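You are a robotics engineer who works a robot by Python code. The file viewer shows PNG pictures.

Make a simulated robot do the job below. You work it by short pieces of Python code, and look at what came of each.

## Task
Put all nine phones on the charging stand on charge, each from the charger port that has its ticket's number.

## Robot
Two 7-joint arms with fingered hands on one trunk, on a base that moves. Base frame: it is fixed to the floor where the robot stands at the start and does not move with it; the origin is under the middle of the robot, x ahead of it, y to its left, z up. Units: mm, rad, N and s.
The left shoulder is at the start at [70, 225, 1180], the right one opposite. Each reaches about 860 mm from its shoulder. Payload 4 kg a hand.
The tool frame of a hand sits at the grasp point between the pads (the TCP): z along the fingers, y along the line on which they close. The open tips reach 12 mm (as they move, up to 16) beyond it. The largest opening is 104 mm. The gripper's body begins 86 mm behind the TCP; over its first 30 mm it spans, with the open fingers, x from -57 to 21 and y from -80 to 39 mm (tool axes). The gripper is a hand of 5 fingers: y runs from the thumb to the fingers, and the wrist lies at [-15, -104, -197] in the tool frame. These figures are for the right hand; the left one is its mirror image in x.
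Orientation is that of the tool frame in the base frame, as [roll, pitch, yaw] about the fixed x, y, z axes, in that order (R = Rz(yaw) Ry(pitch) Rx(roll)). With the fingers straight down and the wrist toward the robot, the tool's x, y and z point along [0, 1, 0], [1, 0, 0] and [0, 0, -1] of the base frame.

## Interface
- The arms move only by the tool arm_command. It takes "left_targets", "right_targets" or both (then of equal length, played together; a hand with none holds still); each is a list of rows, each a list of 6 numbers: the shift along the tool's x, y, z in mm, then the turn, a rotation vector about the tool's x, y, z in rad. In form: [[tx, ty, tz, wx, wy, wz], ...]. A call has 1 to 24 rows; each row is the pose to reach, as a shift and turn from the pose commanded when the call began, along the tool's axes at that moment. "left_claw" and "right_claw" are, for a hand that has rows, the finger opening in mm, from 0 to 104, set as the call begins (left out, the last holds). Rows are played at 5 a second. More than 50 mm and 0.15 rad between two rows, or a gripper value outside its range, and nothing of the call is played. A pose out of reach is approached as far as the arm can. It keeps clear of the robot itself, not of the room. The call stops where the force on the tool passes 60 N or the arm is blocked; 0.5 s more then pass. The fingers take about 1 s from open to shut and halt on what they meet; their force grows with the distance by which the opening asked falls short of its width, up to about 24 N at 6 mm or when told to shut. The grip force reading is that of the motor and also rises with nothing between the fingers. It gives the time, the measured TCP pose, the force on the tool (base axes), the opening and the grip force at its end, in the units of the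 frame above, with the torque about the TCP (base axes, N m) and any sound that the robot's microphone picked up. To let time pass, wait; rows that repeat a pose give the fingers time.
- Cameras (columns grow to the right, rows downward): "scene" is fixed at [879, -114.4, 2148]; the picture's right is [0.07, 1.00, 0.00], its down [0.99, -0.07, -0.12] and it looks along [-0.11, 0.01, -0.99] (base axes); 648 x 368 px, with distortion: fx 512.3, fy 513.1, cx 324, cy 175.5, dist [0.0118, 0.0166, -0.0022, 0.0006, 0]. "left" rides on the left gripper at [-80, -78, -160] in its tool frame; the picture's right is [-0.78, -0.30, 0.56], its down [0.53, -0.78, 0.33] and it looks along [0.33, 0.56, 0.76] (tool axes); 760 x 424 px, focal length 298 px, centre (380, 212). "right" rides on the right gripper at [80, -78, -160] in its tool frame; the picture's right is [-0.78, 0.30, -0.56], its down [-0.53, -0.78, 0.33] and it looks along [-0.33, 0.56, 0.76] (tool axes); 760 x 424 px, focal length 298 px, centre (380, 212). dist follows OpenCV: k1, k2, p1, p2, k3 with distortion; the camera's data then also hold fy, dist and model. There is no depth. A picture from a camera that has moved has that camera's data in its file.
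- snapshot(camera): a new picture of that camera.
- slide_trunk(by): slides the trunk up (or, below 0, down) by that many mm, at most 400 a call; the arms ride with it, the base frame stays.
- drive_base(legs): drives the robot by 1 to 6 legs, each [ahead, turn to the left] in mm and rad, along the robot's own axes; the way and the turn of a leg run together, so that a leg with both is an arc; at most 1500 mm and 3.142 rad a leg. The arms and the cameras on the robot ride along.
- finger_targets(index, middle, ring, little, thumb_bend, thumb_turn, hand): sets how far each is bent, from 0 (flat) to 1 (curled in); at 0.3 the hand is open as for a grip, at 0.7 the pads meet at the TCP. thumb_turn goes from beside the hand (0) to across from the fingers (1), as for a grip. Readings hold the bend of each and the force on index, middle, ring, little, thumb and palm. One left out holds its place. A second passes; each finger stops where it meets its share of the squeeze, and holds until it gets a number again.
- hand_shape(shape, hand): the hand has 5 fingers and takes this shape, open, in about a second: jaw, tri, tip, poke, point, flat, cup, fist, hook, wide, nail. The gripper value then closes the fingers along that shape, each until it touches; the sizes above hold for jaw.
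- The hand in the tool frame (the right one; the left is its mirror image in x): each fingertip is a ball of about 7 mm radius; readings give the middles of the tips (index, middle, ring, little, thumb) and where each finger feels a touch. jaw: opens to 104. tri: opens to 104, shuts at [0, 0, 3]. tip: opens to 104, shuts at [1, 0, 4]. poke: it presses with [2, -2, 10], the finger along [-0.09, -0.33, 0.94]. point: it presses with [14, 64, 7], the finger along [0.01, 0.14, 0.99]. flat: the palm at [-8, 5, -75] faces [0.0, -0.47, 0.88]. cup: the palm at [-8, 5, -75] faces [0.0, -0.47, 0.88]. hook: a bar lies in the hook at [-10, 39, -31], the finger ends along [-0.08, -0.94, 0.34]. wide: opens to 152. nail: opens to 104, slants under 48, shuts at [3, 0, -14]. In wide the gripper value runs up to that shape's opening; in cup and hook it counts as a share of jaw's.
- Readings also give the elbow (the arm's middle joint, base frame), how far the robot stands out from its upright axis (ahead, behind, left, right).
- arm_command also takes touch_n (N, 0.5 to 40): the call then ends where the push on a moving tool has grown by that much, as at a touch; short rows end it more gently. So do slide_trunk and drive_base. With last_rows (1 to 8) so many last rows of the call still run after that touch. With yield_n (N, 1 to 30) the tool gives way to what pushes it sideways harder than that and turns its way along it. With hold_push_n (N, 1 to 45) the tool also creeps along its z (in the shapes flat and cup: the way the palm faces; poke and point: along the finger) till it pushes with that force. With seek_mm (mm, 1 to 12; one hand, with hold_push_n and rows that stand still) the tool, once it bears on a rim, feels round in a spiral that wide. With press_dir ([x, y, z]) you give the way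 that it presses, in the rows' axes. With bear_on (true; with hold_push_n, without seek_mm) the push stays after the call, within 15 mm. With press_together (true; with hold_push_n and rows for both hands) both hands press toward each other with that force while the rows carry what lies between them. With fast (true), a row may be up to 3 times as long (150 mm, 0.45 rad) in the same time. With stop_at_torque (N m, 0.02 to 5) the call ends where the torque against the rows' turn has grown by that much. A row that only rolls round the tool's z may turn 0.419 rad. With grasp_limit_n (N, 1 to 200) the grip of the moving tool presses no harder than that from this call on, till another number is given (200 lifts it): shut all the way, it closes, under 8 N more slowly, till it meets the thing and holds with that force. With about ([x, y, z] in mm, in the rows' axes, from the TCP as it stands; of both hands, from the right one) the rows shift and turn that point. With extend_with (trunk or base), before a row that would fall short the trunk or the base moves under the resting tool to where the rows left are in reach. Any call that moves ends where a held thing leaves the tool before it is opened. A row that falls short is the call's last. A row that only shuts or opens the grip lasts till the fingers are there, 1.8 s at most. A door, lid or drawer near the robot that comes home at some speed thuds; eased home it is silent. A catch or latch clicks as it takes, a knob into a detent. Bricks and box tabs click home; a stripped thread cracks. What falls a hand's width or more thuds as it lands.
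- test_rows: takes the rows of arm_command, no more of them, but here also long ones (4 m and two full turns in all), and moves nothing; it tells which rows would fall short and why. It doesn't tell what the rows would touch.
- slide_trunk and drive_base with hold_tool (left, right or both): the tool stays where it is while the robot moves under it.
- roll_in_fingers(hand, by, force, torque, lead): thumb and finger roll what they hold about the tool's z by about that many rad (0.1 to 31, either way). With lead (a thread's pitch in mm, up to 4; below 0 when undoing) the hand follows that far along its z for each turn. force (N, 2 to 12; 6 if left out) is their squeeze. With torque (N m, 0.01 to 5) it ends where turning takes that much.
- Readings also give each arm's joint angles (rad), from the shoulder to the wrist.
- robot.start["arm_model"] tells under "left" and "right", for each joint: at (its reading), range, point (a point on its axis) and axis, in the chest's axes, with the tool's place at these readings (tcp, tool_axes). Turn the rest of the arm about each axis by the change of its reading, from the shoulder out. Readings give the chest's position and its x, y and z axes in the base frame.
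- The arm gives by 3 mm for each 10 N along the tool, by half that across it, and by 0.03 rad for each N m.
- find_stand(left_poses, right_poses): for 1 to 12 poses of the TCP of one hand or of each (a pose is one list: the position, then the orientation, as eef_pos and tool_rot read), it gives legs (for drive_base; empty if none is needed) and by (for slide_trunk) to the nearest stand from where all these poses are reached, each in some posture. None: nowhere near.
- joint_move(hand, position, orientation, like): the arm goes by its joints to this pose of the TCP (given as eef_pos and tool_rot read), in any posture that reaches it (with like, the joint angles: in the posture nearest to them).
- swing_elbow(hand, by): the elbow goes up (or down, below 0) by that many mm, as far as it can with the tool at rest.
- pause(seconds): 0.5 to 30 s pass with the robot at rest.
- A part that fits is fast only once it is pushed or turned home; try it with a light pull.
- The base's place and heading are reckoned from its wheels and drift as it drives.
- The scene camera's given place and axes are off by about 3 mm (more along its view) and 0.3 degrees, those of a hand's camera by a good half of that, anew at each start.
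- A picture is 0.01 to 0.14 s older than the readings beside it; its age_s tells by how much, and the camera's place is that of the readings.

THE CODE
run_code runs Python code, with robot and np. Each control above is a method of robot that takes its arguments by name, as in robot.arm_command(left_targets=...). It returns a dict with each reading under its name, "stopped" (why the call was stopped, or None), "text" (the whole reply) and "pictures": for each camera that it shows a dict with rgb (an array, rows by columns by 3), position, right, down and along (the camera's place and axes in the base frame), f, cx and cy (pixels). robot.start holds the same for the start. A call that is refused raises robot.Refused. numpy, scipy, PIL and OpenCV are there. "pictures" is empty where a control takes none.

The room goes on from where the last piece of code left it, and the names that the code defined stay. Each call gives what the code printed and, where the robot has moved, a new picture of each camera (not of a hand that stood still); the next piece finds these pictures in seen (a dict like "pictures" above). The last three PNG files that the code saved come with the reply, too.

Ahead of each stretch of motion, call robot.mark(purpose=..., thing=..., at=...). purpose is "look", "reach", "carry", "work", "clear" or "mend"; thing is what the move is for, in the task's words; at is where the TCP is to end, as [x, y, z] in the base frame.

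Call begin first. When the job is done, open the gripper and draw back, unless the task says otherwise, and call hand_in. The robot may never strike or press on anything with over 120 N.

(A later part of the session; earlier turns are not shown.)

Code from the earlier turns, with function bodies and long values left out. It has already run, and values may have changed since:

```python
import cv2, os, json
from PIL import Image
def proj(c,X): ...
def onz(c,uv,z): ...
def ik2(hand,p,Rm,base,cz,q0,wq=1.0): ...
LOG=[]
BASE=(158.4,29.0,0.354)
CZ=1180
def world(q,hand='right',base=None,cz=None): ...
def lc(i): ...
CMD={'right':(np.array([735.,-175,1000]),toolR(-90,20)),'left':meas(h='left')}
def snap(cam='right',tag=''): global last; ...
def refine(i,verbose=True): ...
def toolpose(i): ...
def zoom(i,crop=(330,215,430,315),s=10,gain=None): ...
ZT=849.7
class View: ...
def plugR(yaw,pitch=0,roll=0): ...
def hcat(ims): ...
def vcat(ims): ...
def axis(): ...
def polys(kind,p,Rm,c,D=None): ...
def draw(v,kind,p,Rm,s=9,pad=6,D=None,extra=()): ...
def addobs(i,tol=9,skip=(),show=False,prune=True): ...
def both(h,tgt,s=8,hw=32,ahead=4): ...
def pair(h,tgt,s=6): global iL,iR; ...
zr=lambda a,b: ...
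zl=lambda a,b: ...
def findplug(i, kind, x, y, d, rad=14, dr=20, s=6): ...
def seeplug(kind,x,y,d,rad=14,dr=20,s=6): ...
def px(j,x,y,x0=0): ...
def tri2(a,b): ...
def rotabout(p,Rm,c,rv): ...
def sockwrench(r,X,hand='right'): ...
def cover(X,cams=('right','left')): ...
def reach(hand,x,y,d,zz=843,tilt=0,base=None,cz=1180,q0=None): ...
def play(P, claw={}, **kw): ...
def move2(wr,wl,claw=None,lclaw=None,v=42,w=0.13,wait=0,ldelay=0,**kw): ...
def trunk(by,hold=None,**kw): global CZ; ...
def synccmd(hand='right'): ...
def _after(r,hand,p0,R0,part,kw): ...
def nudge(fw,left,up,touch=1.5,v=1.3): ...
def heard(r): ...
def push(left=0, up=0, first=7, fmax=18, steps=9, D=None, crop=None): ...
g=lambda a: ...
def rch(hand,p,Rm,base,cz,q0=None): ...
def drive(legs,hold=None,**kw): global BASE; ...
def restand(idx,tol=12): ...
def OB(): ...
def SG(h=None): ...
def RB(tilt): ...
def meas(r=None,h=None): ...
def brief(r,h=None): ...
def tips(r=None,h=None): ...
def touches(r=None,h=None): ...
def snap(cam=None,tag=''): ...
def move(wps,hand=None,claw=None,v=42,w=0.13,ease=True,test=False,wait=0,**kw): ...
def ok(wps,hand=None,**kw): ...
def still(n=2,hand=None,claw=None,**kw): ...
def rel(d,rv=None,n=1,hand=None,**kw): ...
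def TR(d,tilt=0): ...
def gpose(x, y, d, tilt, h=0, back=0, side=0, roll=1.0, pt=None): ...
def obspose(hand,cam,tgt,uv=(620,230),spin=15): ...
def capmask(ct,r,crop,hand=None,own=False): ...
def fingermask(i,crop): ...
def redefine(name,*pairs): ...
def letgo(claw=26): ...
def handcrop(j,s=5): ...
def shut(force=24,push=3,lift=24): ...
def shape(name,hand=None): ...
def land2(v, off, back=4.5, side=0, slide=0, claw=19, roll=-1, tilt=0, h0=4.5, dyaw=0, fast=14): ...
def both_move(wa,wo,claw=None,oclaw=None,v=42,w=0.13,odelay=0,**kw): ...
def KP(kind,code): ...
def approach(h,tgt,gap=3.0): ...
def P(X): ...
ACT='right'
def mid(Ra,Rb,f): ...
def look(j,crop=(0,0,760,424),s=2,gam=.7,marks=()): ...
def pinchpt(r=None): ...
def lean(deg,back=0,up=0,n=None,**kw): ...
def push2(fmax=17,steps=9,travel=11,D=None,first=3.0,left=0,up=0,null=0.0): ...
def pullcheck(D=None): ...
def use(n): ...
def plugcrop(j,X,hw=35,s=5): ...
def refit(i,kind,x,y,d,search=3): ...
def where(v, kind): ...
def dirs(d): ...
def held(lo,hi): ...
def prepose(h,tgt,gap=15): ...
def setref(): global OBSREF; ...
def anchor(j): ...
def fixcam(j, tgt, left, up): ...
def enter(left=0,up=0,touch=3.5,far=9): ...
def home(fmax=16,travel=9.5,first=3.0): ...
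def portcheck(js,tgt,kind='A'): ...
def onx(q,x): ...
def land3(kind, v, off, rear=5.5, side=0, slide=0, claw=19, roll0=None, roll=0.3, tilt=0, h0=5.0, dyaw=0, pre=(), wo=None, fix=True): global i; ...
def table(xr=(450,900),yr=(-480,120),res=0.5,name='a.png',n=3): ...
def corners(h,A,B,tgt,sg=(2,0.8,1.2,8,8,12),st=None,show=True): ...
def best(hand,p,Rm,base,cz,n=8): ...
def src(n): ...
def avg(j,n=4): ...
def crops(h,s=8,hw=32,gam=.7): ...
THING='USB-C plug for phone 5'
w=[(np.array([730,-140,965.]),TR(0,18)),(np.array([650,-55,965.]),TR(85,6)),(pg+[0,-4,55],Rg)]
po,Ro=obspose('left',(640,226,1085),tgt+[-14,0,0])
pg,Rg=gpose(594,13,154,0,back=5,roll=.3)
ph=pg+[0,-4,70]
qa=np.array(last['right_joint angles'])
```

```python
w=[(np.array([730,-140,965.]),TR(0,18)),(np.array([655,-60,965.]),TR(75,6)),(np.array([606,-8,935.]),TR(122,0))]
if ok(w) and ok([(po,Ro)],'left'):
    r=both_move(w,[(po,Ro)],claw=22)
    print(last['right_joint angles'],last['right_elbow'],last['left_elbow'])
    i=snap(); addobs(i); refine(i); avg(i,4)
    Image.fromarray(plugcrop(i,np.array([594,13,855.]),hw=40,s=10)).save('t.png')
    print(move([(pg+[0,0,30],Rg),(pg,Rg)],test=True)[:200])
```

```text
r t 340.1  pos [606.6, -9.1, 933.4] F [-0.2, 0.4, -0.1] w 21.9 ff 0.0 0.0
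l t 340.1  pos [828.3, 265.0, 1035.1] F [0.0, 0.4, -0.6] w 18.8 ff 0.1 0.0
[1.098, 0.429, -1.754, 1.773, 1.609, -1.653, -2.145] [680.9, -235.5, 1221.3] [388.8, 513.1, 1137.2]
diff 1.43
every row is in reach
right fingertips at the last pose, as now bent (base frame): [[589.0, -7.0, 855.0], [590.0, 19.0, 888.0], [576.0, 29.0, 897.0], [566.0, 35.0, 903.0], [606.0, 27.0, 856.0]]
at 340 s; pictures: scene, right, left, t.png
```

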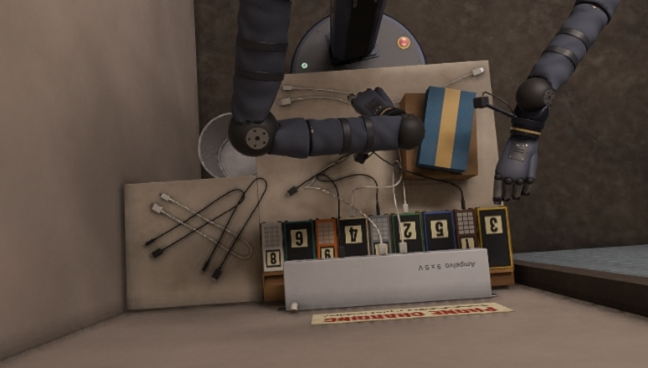

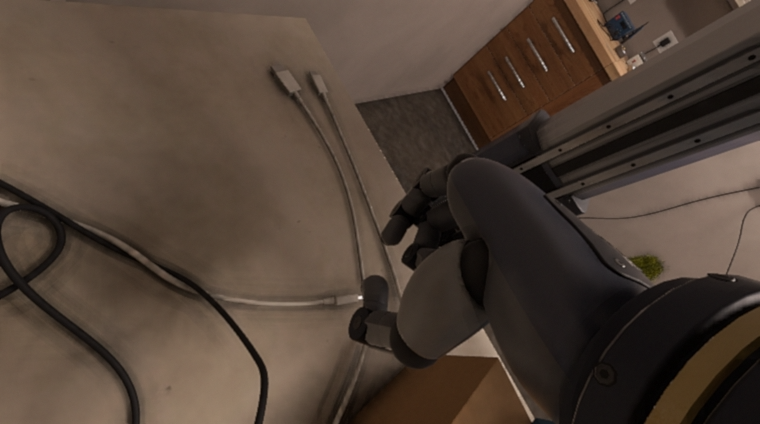

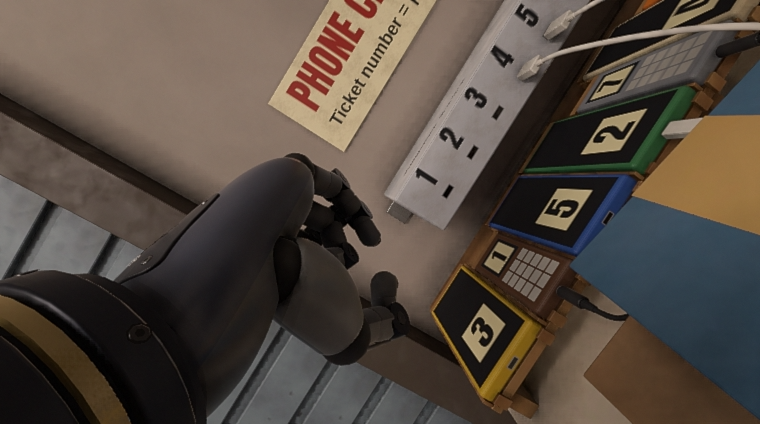

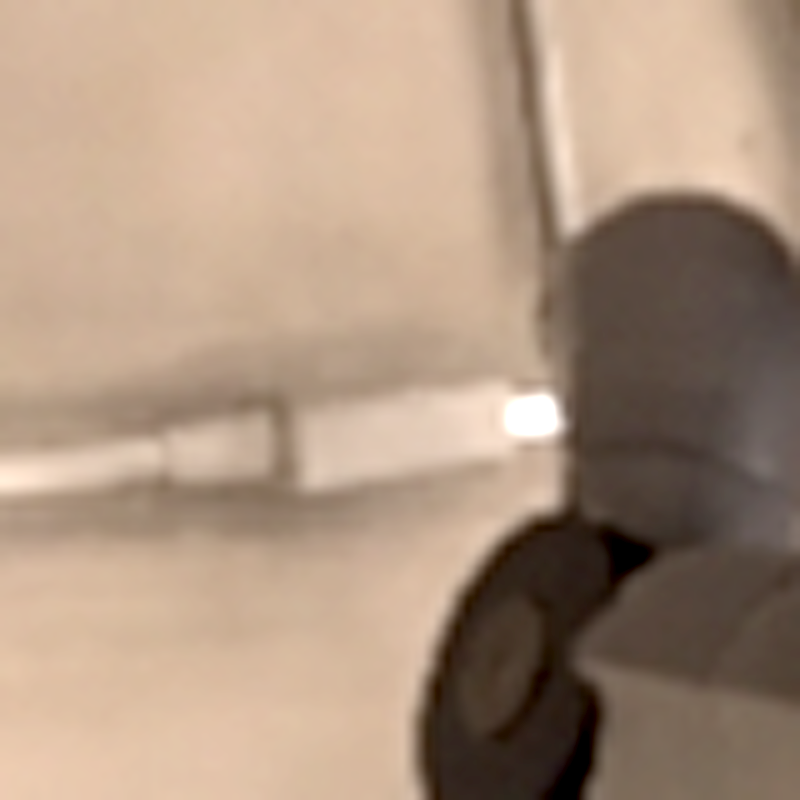

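```python
c=lc(i); u_=proj(c,np.array([594,13,855.])).round().astype(int)-40
a=onz(c,u_+(np.array([300,447])+.5)/10-.5,ZT+11.3); b=onz(c,u_+(np.array([510,422])+.5)/10-.5,ZT+11.3); m=(a+b)/2; d=np.degrees(np.arctan2(*(b-a)[[1,0]]))
off=toolpose(i)[0]-CMD[ACT][0]; print(a,b,m,d,off)
dv,lv=dirs(d)
pg,Rg=gpose(m[0],m[1],d,0,back=5,side=-5.5,roll=.3); pg[:2]-=off[:2]
w=[(pg+[0,0,38],mid(CMD[ACT][1],Rg,.9)),(pg+[0,0,17],Rg)]
if ok(w+[(pg+[0,0,8],Rg),(pg-10*lv+[0,0,8],Rg),(pg-3*lv,Rg)]):
    r=move(w,v=22); i=snap(); addobs(i); refine(i,False); avg(i,3); print(last['right_joint angles'],last['right_elbow'])
    pv,Rv=toolpose(i); print('off',pv-CMD[ACT][0]); where(np.r_[m[:2],d],'C')
    Image.fromarray(draw(View(i,lc(i),'C',np.r_[m[:2],ZT+5.7],plugR(d,0,90)),'C',np.r_[m[:2],ZT+5.7],plugR(d,0,90),s=9,pad=25)).save('s.png')
```

```text
[607.4    9.63 861.  ] [589.7   18.76 861.  ] [598.55  14.2  861.  ] 152.71196401725155 [ 1.17  1.92 -3.13]
r t 341.7  pos [601.1, 15.1, 857.6] F [0.4, -0.5, 0.4] w 21.9 ff 0.0 0.1
diff 1.61
[1.037, 0.18, -1.957, 1.564, 1.382, -1.676, -2.532] [677.7, -161.3, 1193.1]
off [ 1.52  2.8  -3.13]
pads from rear, side, height [ 6.7 -5.6 22.2]
at 342 s; pictures: scene, right, s.png
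```

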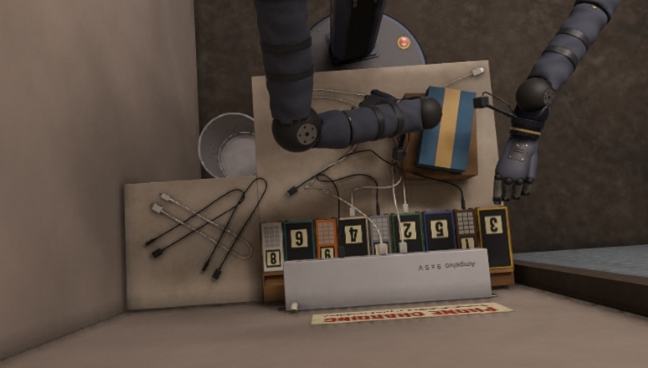

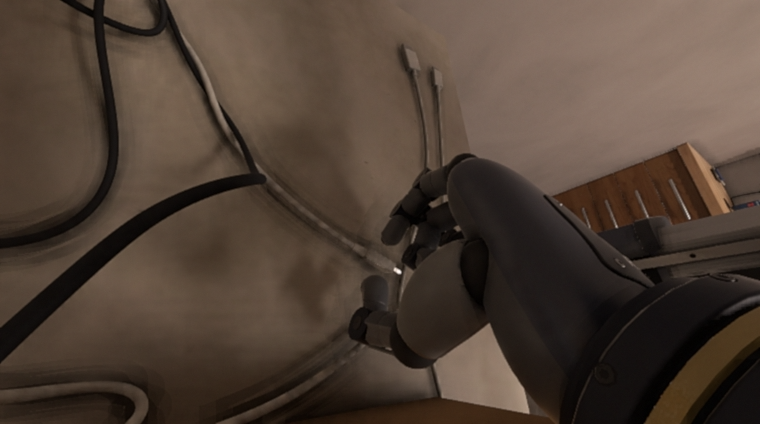

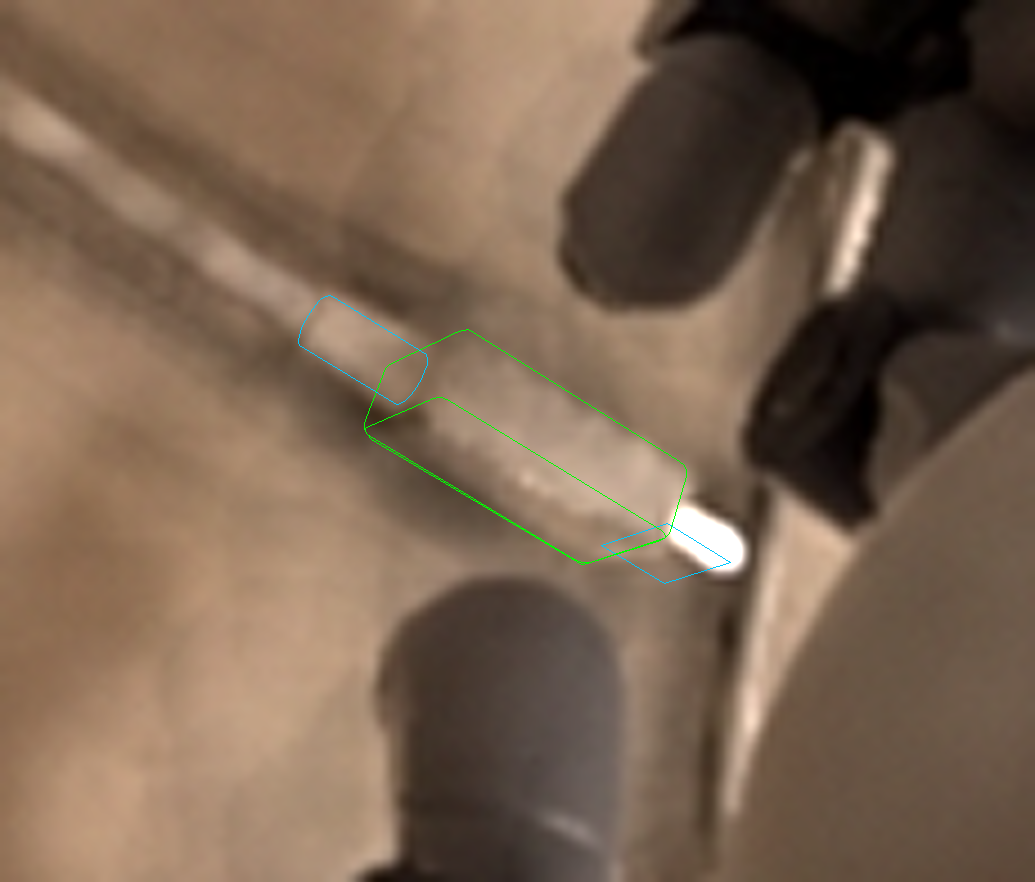

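```python
robot.mark(purpose='work',thing='tip the USB-C plug flat',at=[605,24,849])
p0,R0=CMD[ACT]
w=[(p0+[0,0,-7.5],R0),(p0+[0,0,-8.2]-2*lv,R0),(p0+[0,0,-8.2]-9.5*lv,R0)]
if ok(w):
    r=move(w,v=3.5,ease=False,touch_n=2.0); tips(); touches()
    i=snap(); addobs(i); refine(i,False); avg(i,3); where(np.r_[m[:2],d],'C')
    Image.fromarray(look(i,(330,200,440,310),8)).save('s.png')
```

```text
r t 343.2  pos [604.7, 24.0, 851.3] F [-0.6, -0.1, -0.1] w 21.9 ff 0.1 0.1
tips [  2.   19.3 -14.2] [  3.3 -19.2 -15.2]
touch None
diff 0.9
pads from rear, side, height [  6.5 -13.5  13.2]
at 343 s; pictures: scene, right, s.png
```

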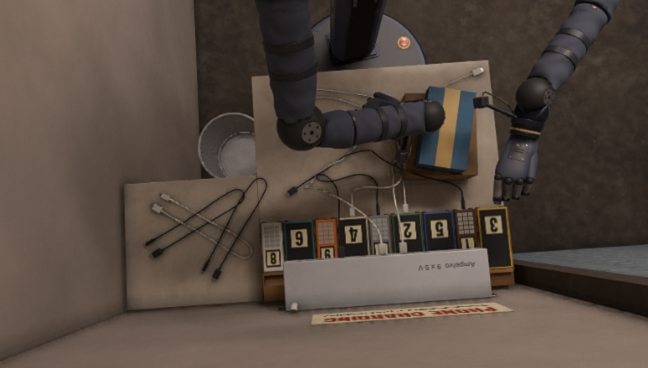

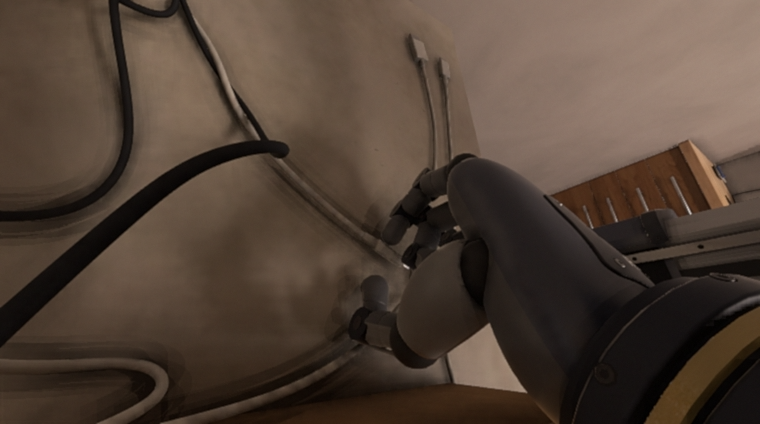

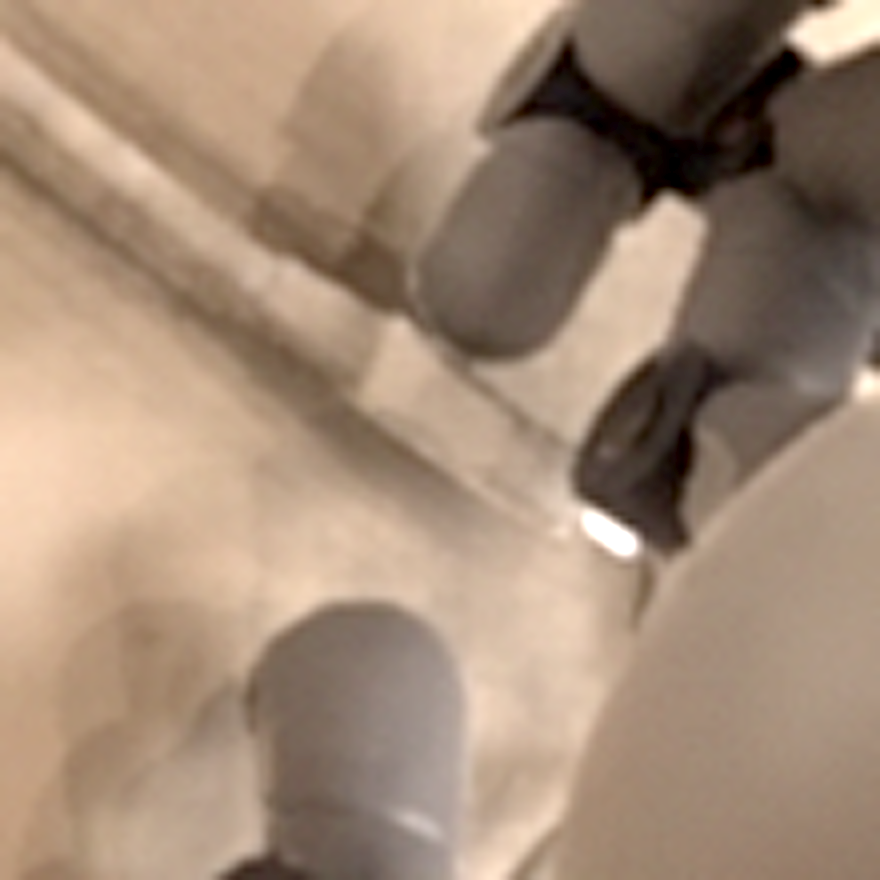

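```python
p0,R0=CMD[ACT]
w=[(p0-5*lv+[0,0,-0.3],R0)]
if ok(w):
    r=move(w,v=2.5,ease=False,touch_n=2.0); tips(); touches()
    i=snap(); addobs(i); refine(i,False); avg(i,3); where(np.r_[m[:2],d],'C')
    Image.fromarray(look(i,(330,200,440,310),8)).save('s.png')
```

```text
r t 344.3  pos [609.2, 27.2, 849.5] F [0.6, 0.0, -0.4] w 21.9 ff 0.1 0.0
tips [  2.   19.3 -14.2] [  3.3 -19.2 -15.2]
touch None
diff 3.13
pads from rear, side, height [  6.8 -18.5  14.3]
at 344 s; pictures: scene, right, s.png
```

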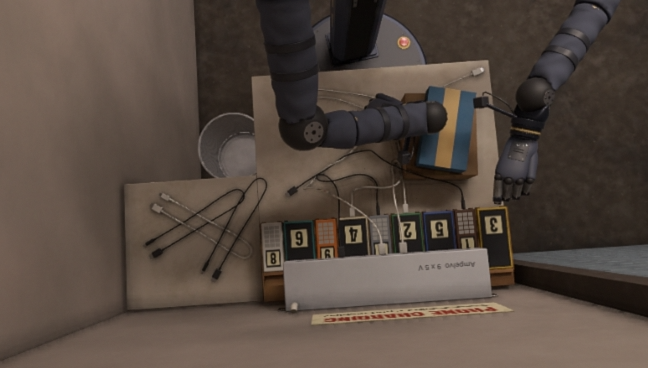

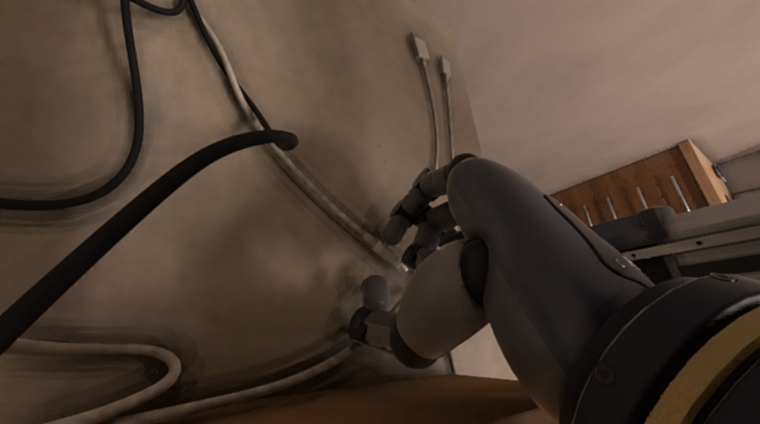

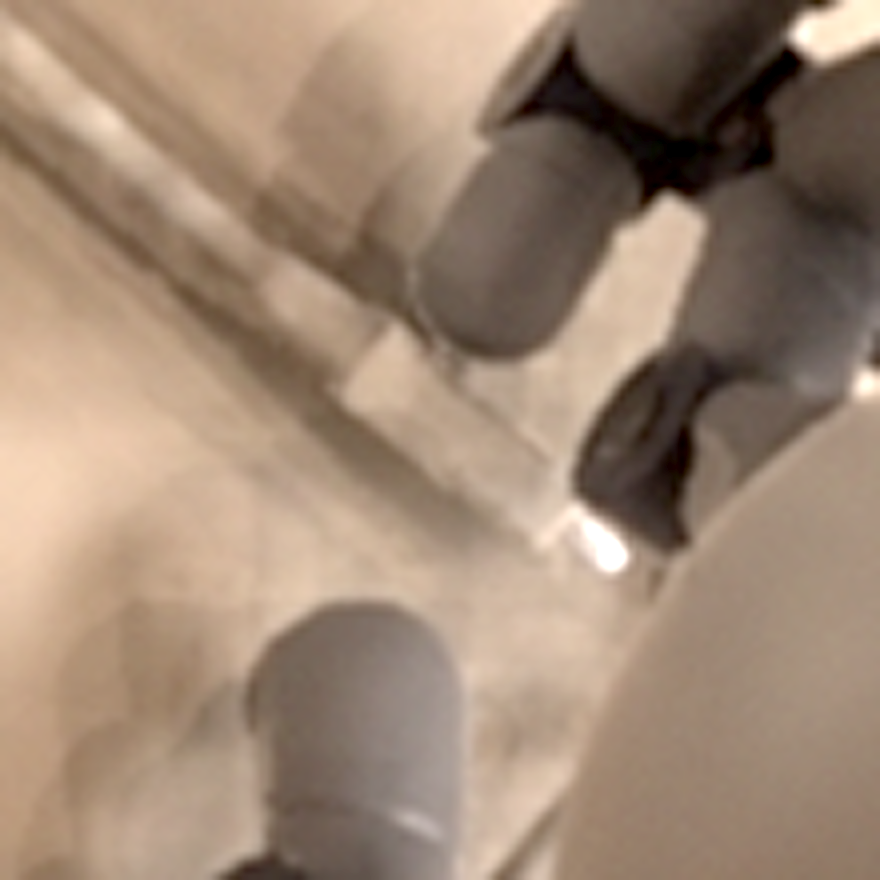

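```python
p0,R0=CMD[ACT]
w=[(p0+3*lv+[0,0,7],R0),(p0+15*lv+[0,0,12],R0),(p0+36*lv+[0,0,10.5],R0)]
if ok(w):
    r=move(w,v=12); tips()
    i=snap(); addobs(i); refine(i,False); avg(i,3); where(np.r_[m[:2],d],'C')
    Image.fromarray(look(i,(330,230,440,340),8)).save('s.png')
```

```text
r t 345.7  pos [590.8, -3.4, 860.9] F [-0.2, -0.3, 0.1] w 21.9 ff 0.0 0.0
tips [  2.   19.3 -14.2] [  3.3 -19.2 -15.2]
diff 3.49
pads from rear, side, height [ 7.7 15.2 25.4]
at 346 s; pictures: scene, right, s.png
```

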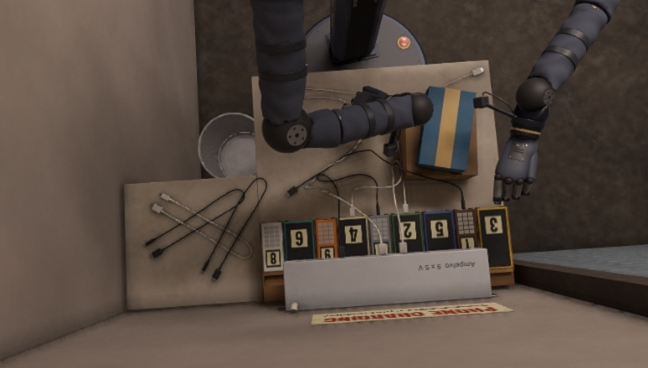

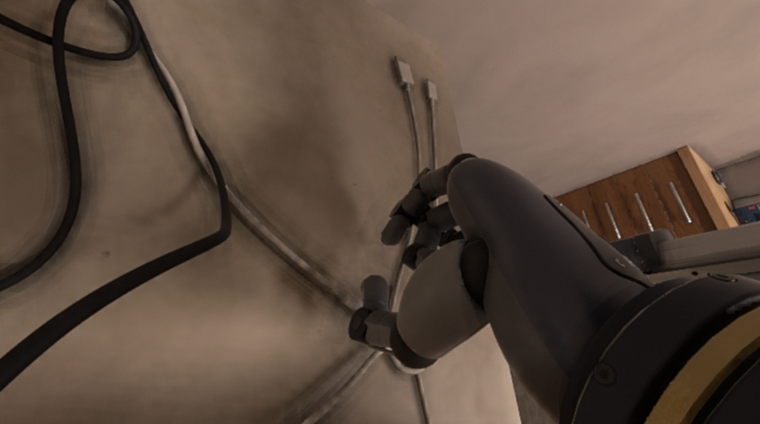

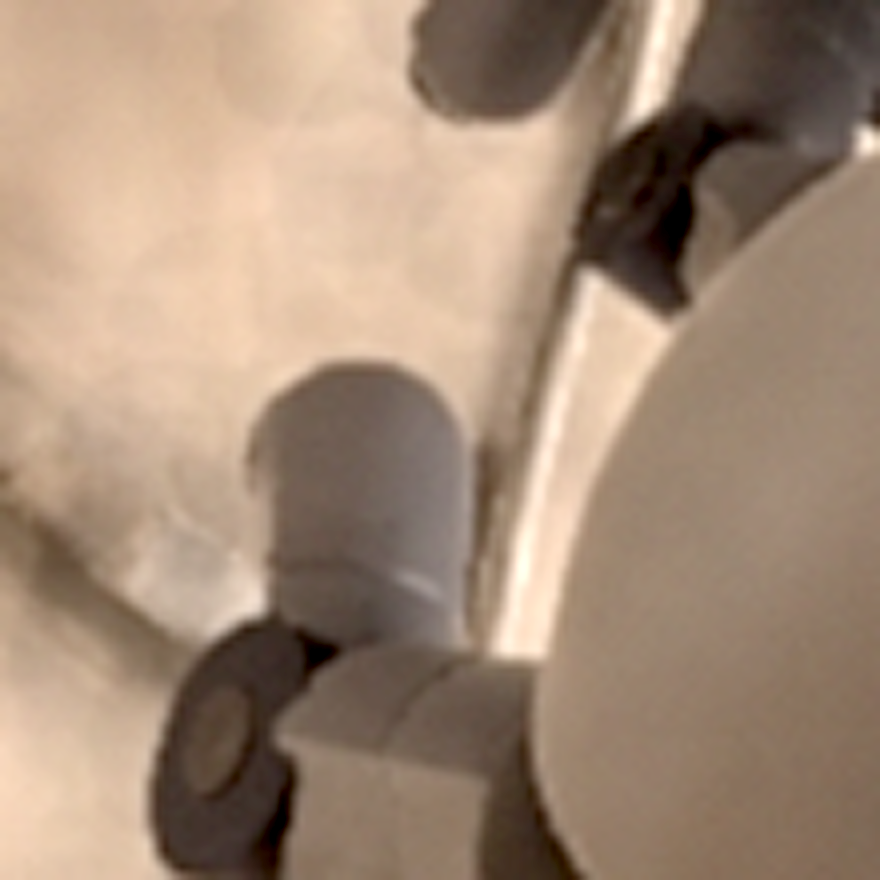

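```python
avg(i,8); c=lc(i); crop=(320,265,400,335); s=9; ims=[]
for sh,zz,ro in ((5.5,5.7,90),(14.5,3.2,0),(0,0,None)):
    g_=zoom(i,crop,s).astype(float); im=np.clip((g_-np.percentile(g_,10))/(np.percentile(g_,99)-np.percentile(g_,10)),0,1); im=(255*im).astype(np.uint8).copy()
    if ro is not None:
        for n,q in polys('C',np.r_[m[:2]-sh*lv[:2],ZT+zz],plugR(d-3,0,ro),c): cv2.polylines(im,[((q-crop[:2]+.5)*s).round().astype(np.int32)],True,(0,255,0),1)
    ims.append(im)
Image.fromarray(vcat([hcat(ims[:2]),ims[2]])).save('s.png')
table(xr=(540,680),yr=(-60,100),res=0.2,n=6)
```

```text
diff 7.13
at 346 s; pictures: s.png, a.png
```

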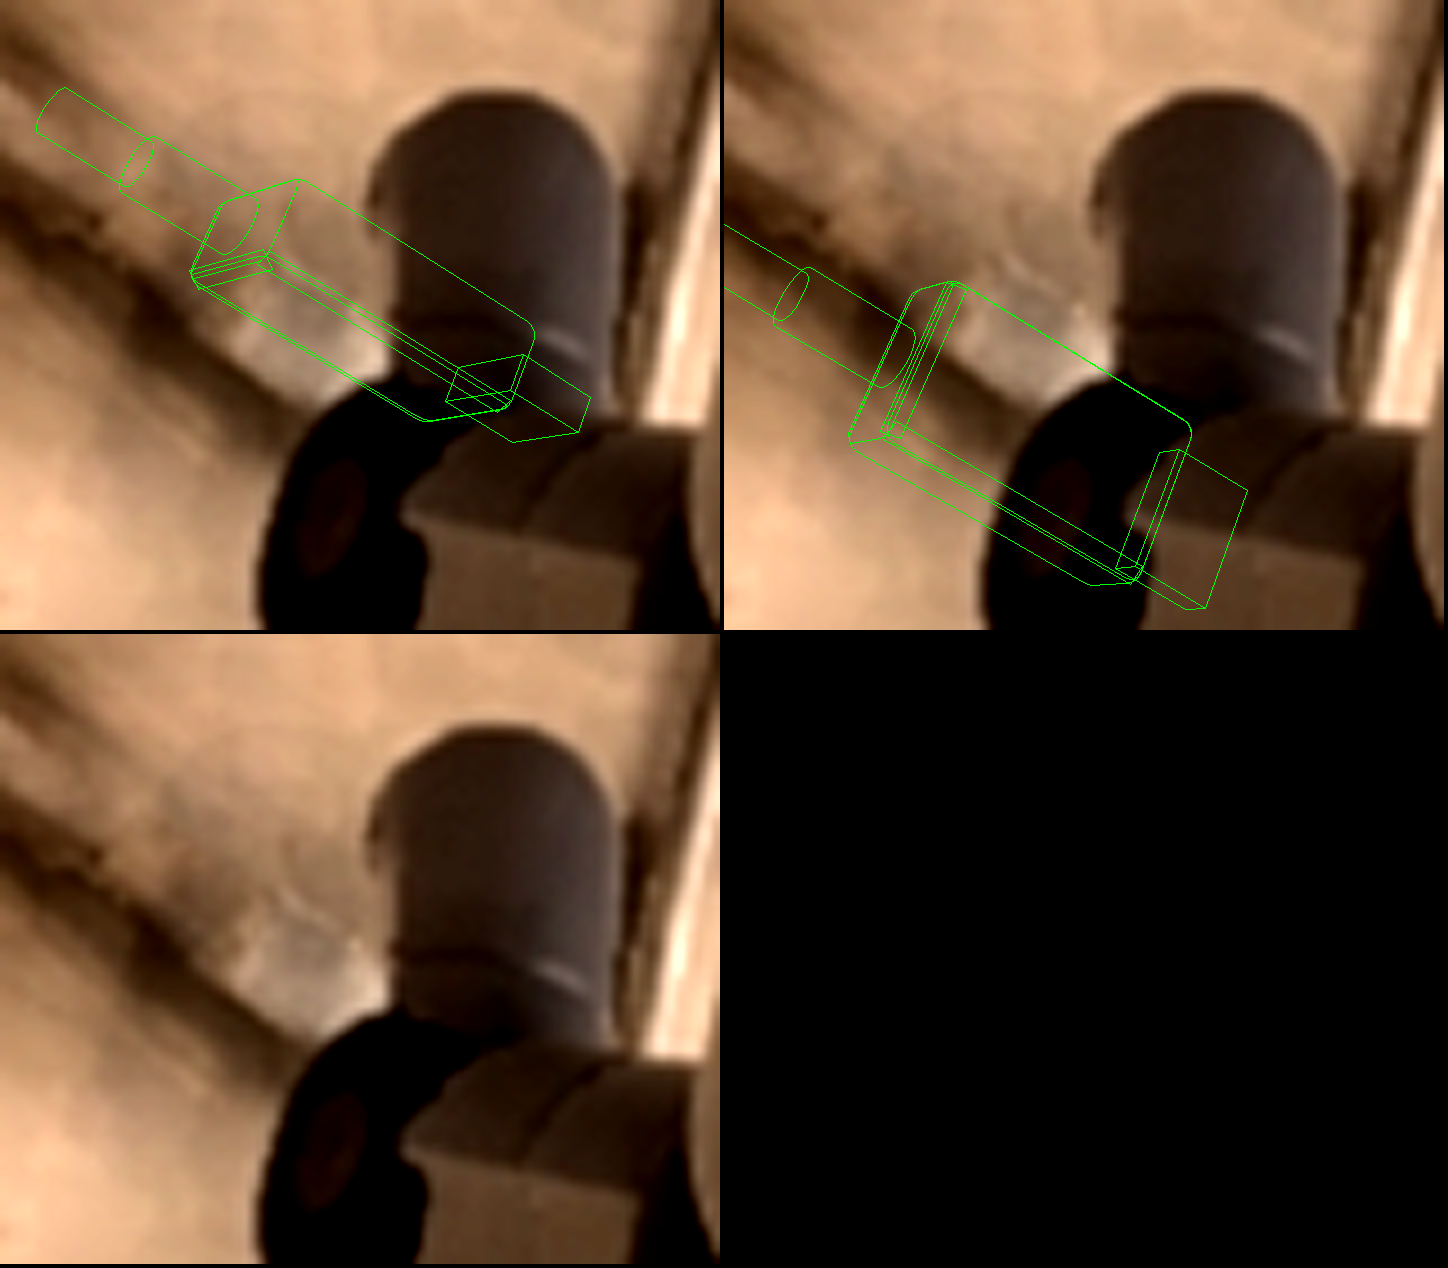

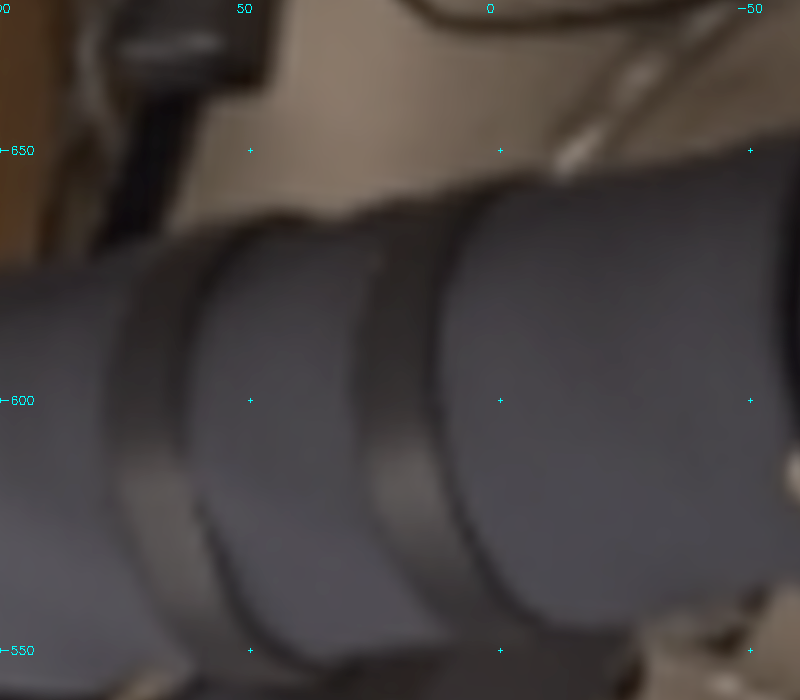

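```python
p0,R0=CMD[ACT]
w=[(p0-3.5*lv+[0,0,-2],R0),(p0-4.0*lv+[0,0,-14],R0)]
if ok(w+[(p0-18*lv+[0,0,-14],R0)]):
    r=move(w,v=3,ease=False,touch_n=1.5); tips(); touches()
    i=snap(); addobs(i); refine(i,False); avg(i,3); where(np.r_[m[:2],d],'C'); i1=i
    Image.fromarray(look(i,(320,240,420,340),8)).save('s.png')
```

```text
r t 347.0 stopped in row 4 touch pos [591.8, -1.1, 856.2] F [0.7, -1.1, 0.8] w 22.2 ff 0.0 0.5
tips [  2.   19.3 -14.2] [  3.1 -18.4 -14.4]
touch [(4, [0.6, -21.2, -7.3], [602, 18, 863])]
diff 1.88
pads from rear, side, height [ 7.3 14.7 20.7]
at 347 s; pictures: scene, right, s.png
```

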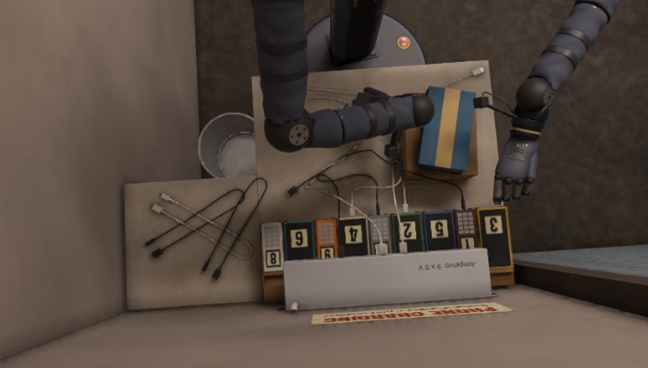

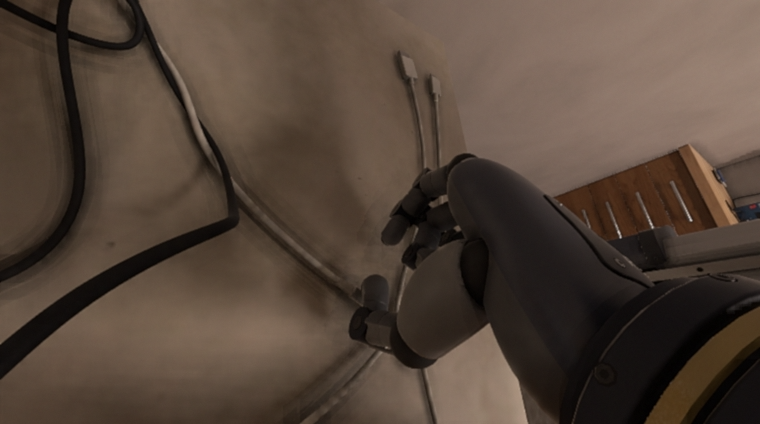

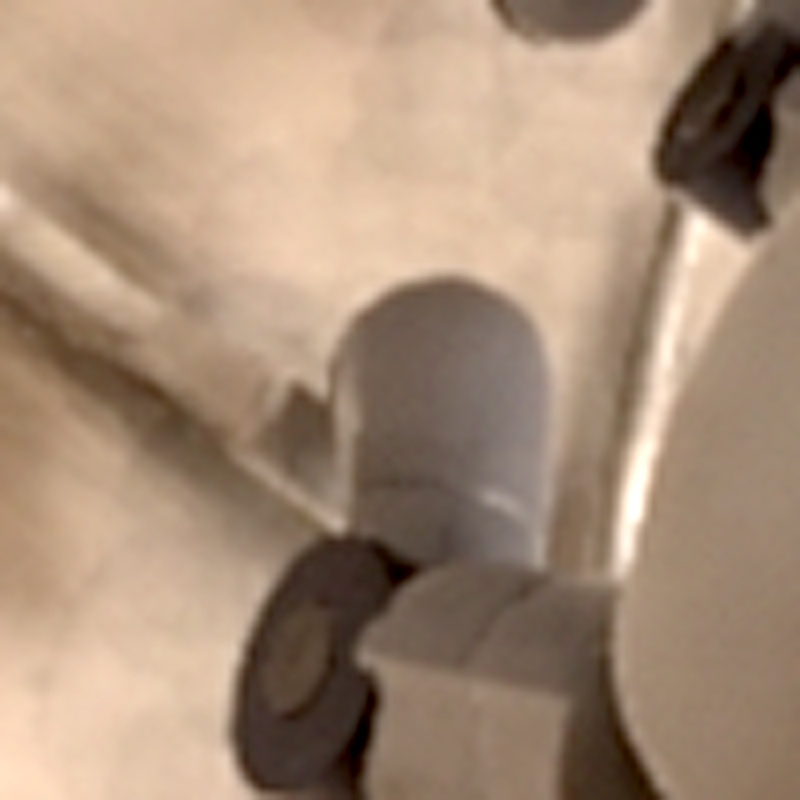

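```python
p0,R0=CMD[ACT]; dn=(R0.T@[0,0,-1.]).round(4).tolist()
P_=[(p0-lv*s_,R0) for s_ in (1.5,3,4.5,6,7.5,9,10,10)]
r=play({ACT:P_},hold_push_n=2,press_dir=dn); tips(); touches()
i=snap(); addobs(i); refine(i,False); avg(i,3); where(np.r_[m[:2],d],'C'); print(CMD[ACT][0]); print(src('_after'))
Image.fromarray(look(i,(320,240,420,340),8)).save('s.png')
```

```text
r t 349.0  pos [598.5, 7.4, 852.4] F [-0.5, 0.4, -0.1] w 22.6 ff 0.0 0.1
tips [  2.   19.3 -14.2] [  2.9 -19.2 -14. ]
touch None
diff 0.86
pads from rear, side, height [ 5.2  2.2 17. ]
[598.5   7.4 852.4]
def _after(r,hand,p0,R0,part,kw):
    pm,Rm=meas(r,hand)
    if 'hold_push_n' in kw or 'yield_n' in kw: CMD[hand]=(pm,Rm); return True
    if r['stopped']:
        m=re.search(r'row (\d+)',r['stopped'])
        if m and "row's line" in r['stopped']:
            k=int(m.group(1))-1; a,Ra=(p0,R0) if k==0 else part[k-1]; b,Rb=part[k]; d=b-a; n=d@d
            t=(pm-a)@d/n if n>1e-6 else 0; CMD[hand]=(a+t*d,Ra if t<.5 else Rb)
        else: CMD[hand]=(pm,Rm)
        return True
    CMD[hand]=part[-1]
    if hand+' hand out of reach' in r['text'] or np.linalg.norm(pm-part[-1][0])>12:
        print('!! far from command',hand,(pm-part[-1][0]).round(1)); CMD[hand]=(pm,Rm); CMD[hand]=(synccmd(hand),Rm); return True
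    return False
at 349 s; pictures: scene, right, s.png
```

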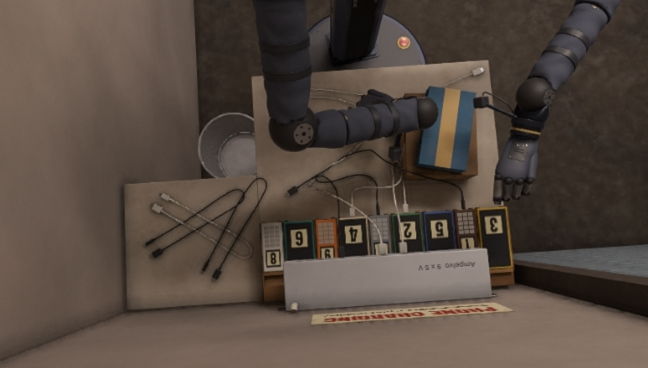

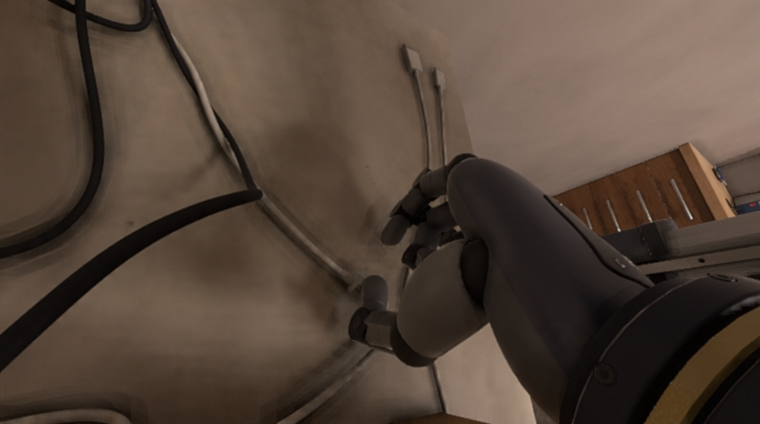

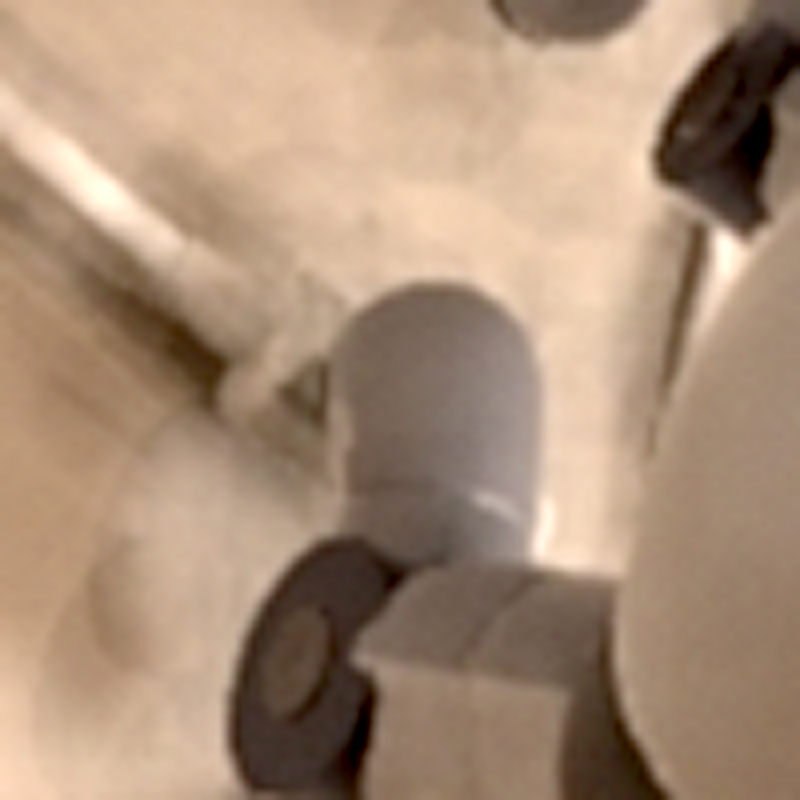

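```python
p0,R0=CMD[ACT]
r=move([(p0+[0,0,-8],R0)],v=1.6,ease=False,touch_n=2.0); tips(); touches()
i=snap(); addobs(i); refine(i,False); avg(i,3); where(np.r_[m[:2],d],'C')
Image.fromarray(look(i,(320,240,420,340),8)).save('s.png')
```

```text
r t 350.4 stopped in row 5 touch pos [597.9, 7.1, 849.3] F [-0.5, 0.3, -0.2] w 22.7 ff 0.0 0.4
tips [  2.   19.3 -14.2] [  2.3 -19.5 -15.5]
touch [(4, [2.9, -19.1, -7.5], [609, 23, 857])]
diff 11.15
pads from rear, side, height [ 6.4  2.4 14.2]
at 350 s; pictures: scene, s.png
```

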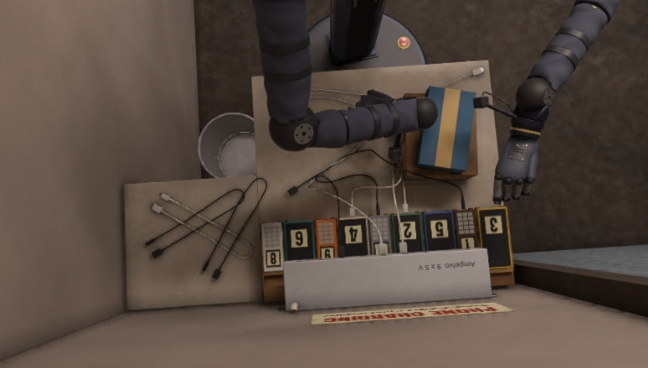

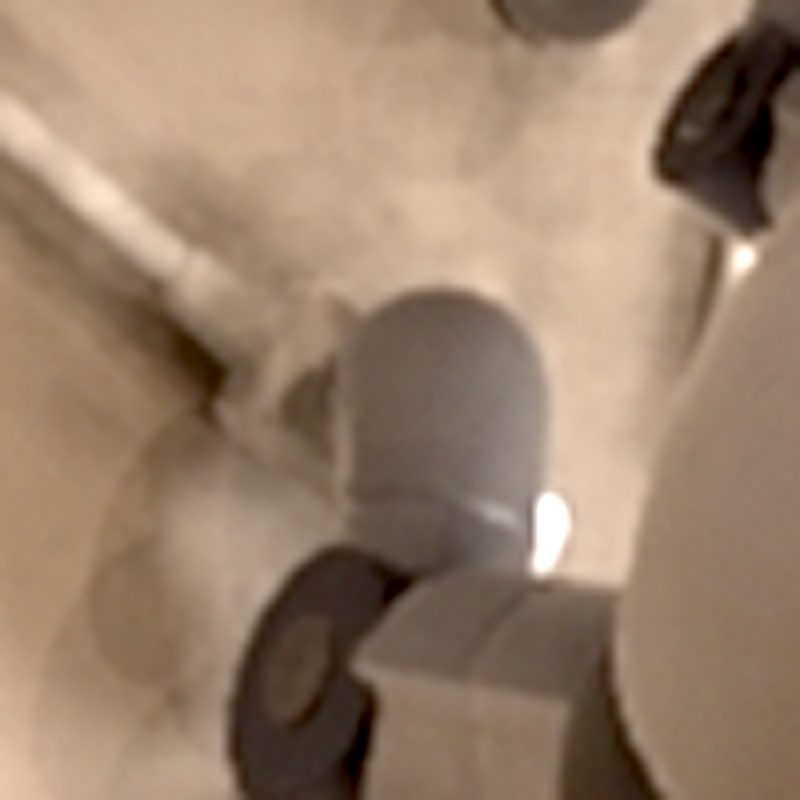

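```python
robot.mark(purpose='reach',thing=THING,at=[607,22,843])
p0,R0=CMD[ACT]
w=[(p0-2*lv+[0,0,5],R0),(p0-16*lv+[0,0,5],R0)]
if ok(w):
    r=move(w,v=8); i=snap(); addobs(i); refine(i,False); avg(i,4); WHITE=True
    v,off,im=refit(i,'C',*(m[:2]-15*lv[:2]),d-4,search=3); where(v,'C')
    Image.fromarray(hcat([look(i,(340,215,430,305),8),im])).save('s.png')
```

```text
r t 351.5  pos [604.3, 22.1, 855.8] F [0.0, 0.3, 0.3] w 22.7 ff 0.1 0.0
diff 7.23
plug [604.93  30.07 145.2 ] off [-0.58  2.99  1.22]
pads from rear, side, height [ 5.1  3.8 20.7]
at 352 s; pictures: scene, right, s.png
```

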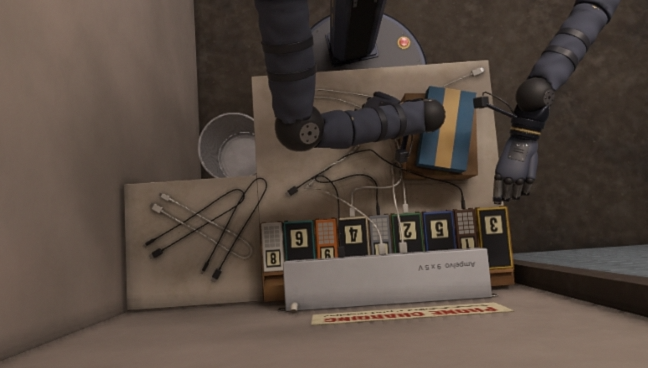

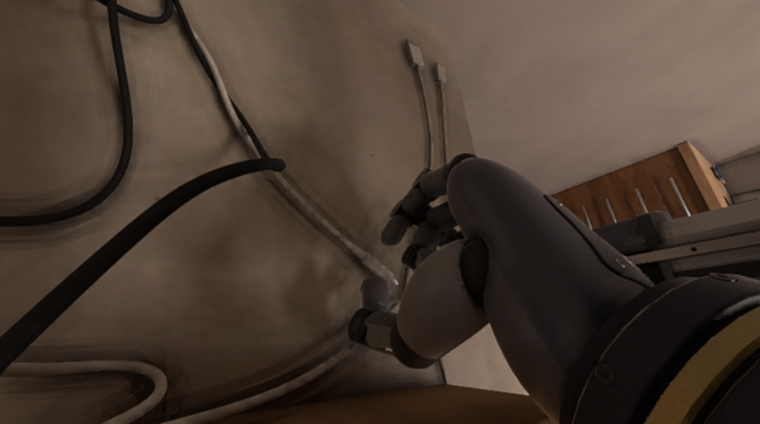

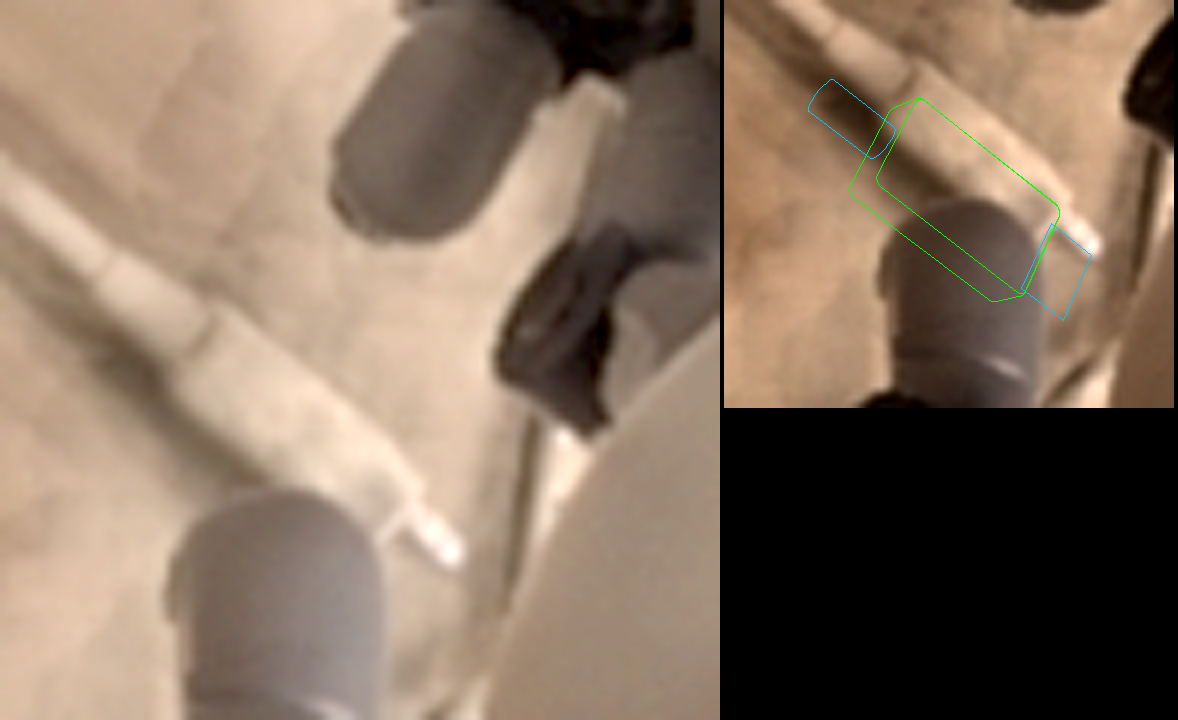

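```python
js=[snap('scene') for _ in range(8)]; jS=js[-1]; LOG[jS]['c']=dict(LOG[jS]['c']); LOG[jS]['c']['rgb']=np.mean([LOG[j]['c']['rgb'] for j in js],0).astype(np.uint8)
jl=setref(); avg(jl,4)
Image.fromarray(look(jS,(280,140,410,265),9,gam=.75)).save('a.png')
Image.fromarray(look(jl,(500,0,760,140),5,gam=.65)).save('s.png')
Image.fromarray(look(317,(100,0,540,320),3,gam=.65)).save('t.png')
```

```text
pic 384 ['p1', 'p2', 'p3', 't2', 't1', 's3', 't3'] shift [1.9 1.5 0.2] rot [-0.3 -0.2 -1.8] rms 0.3
diff 2.03
at 353 s; pictures: a.png, s.png, t.png
```

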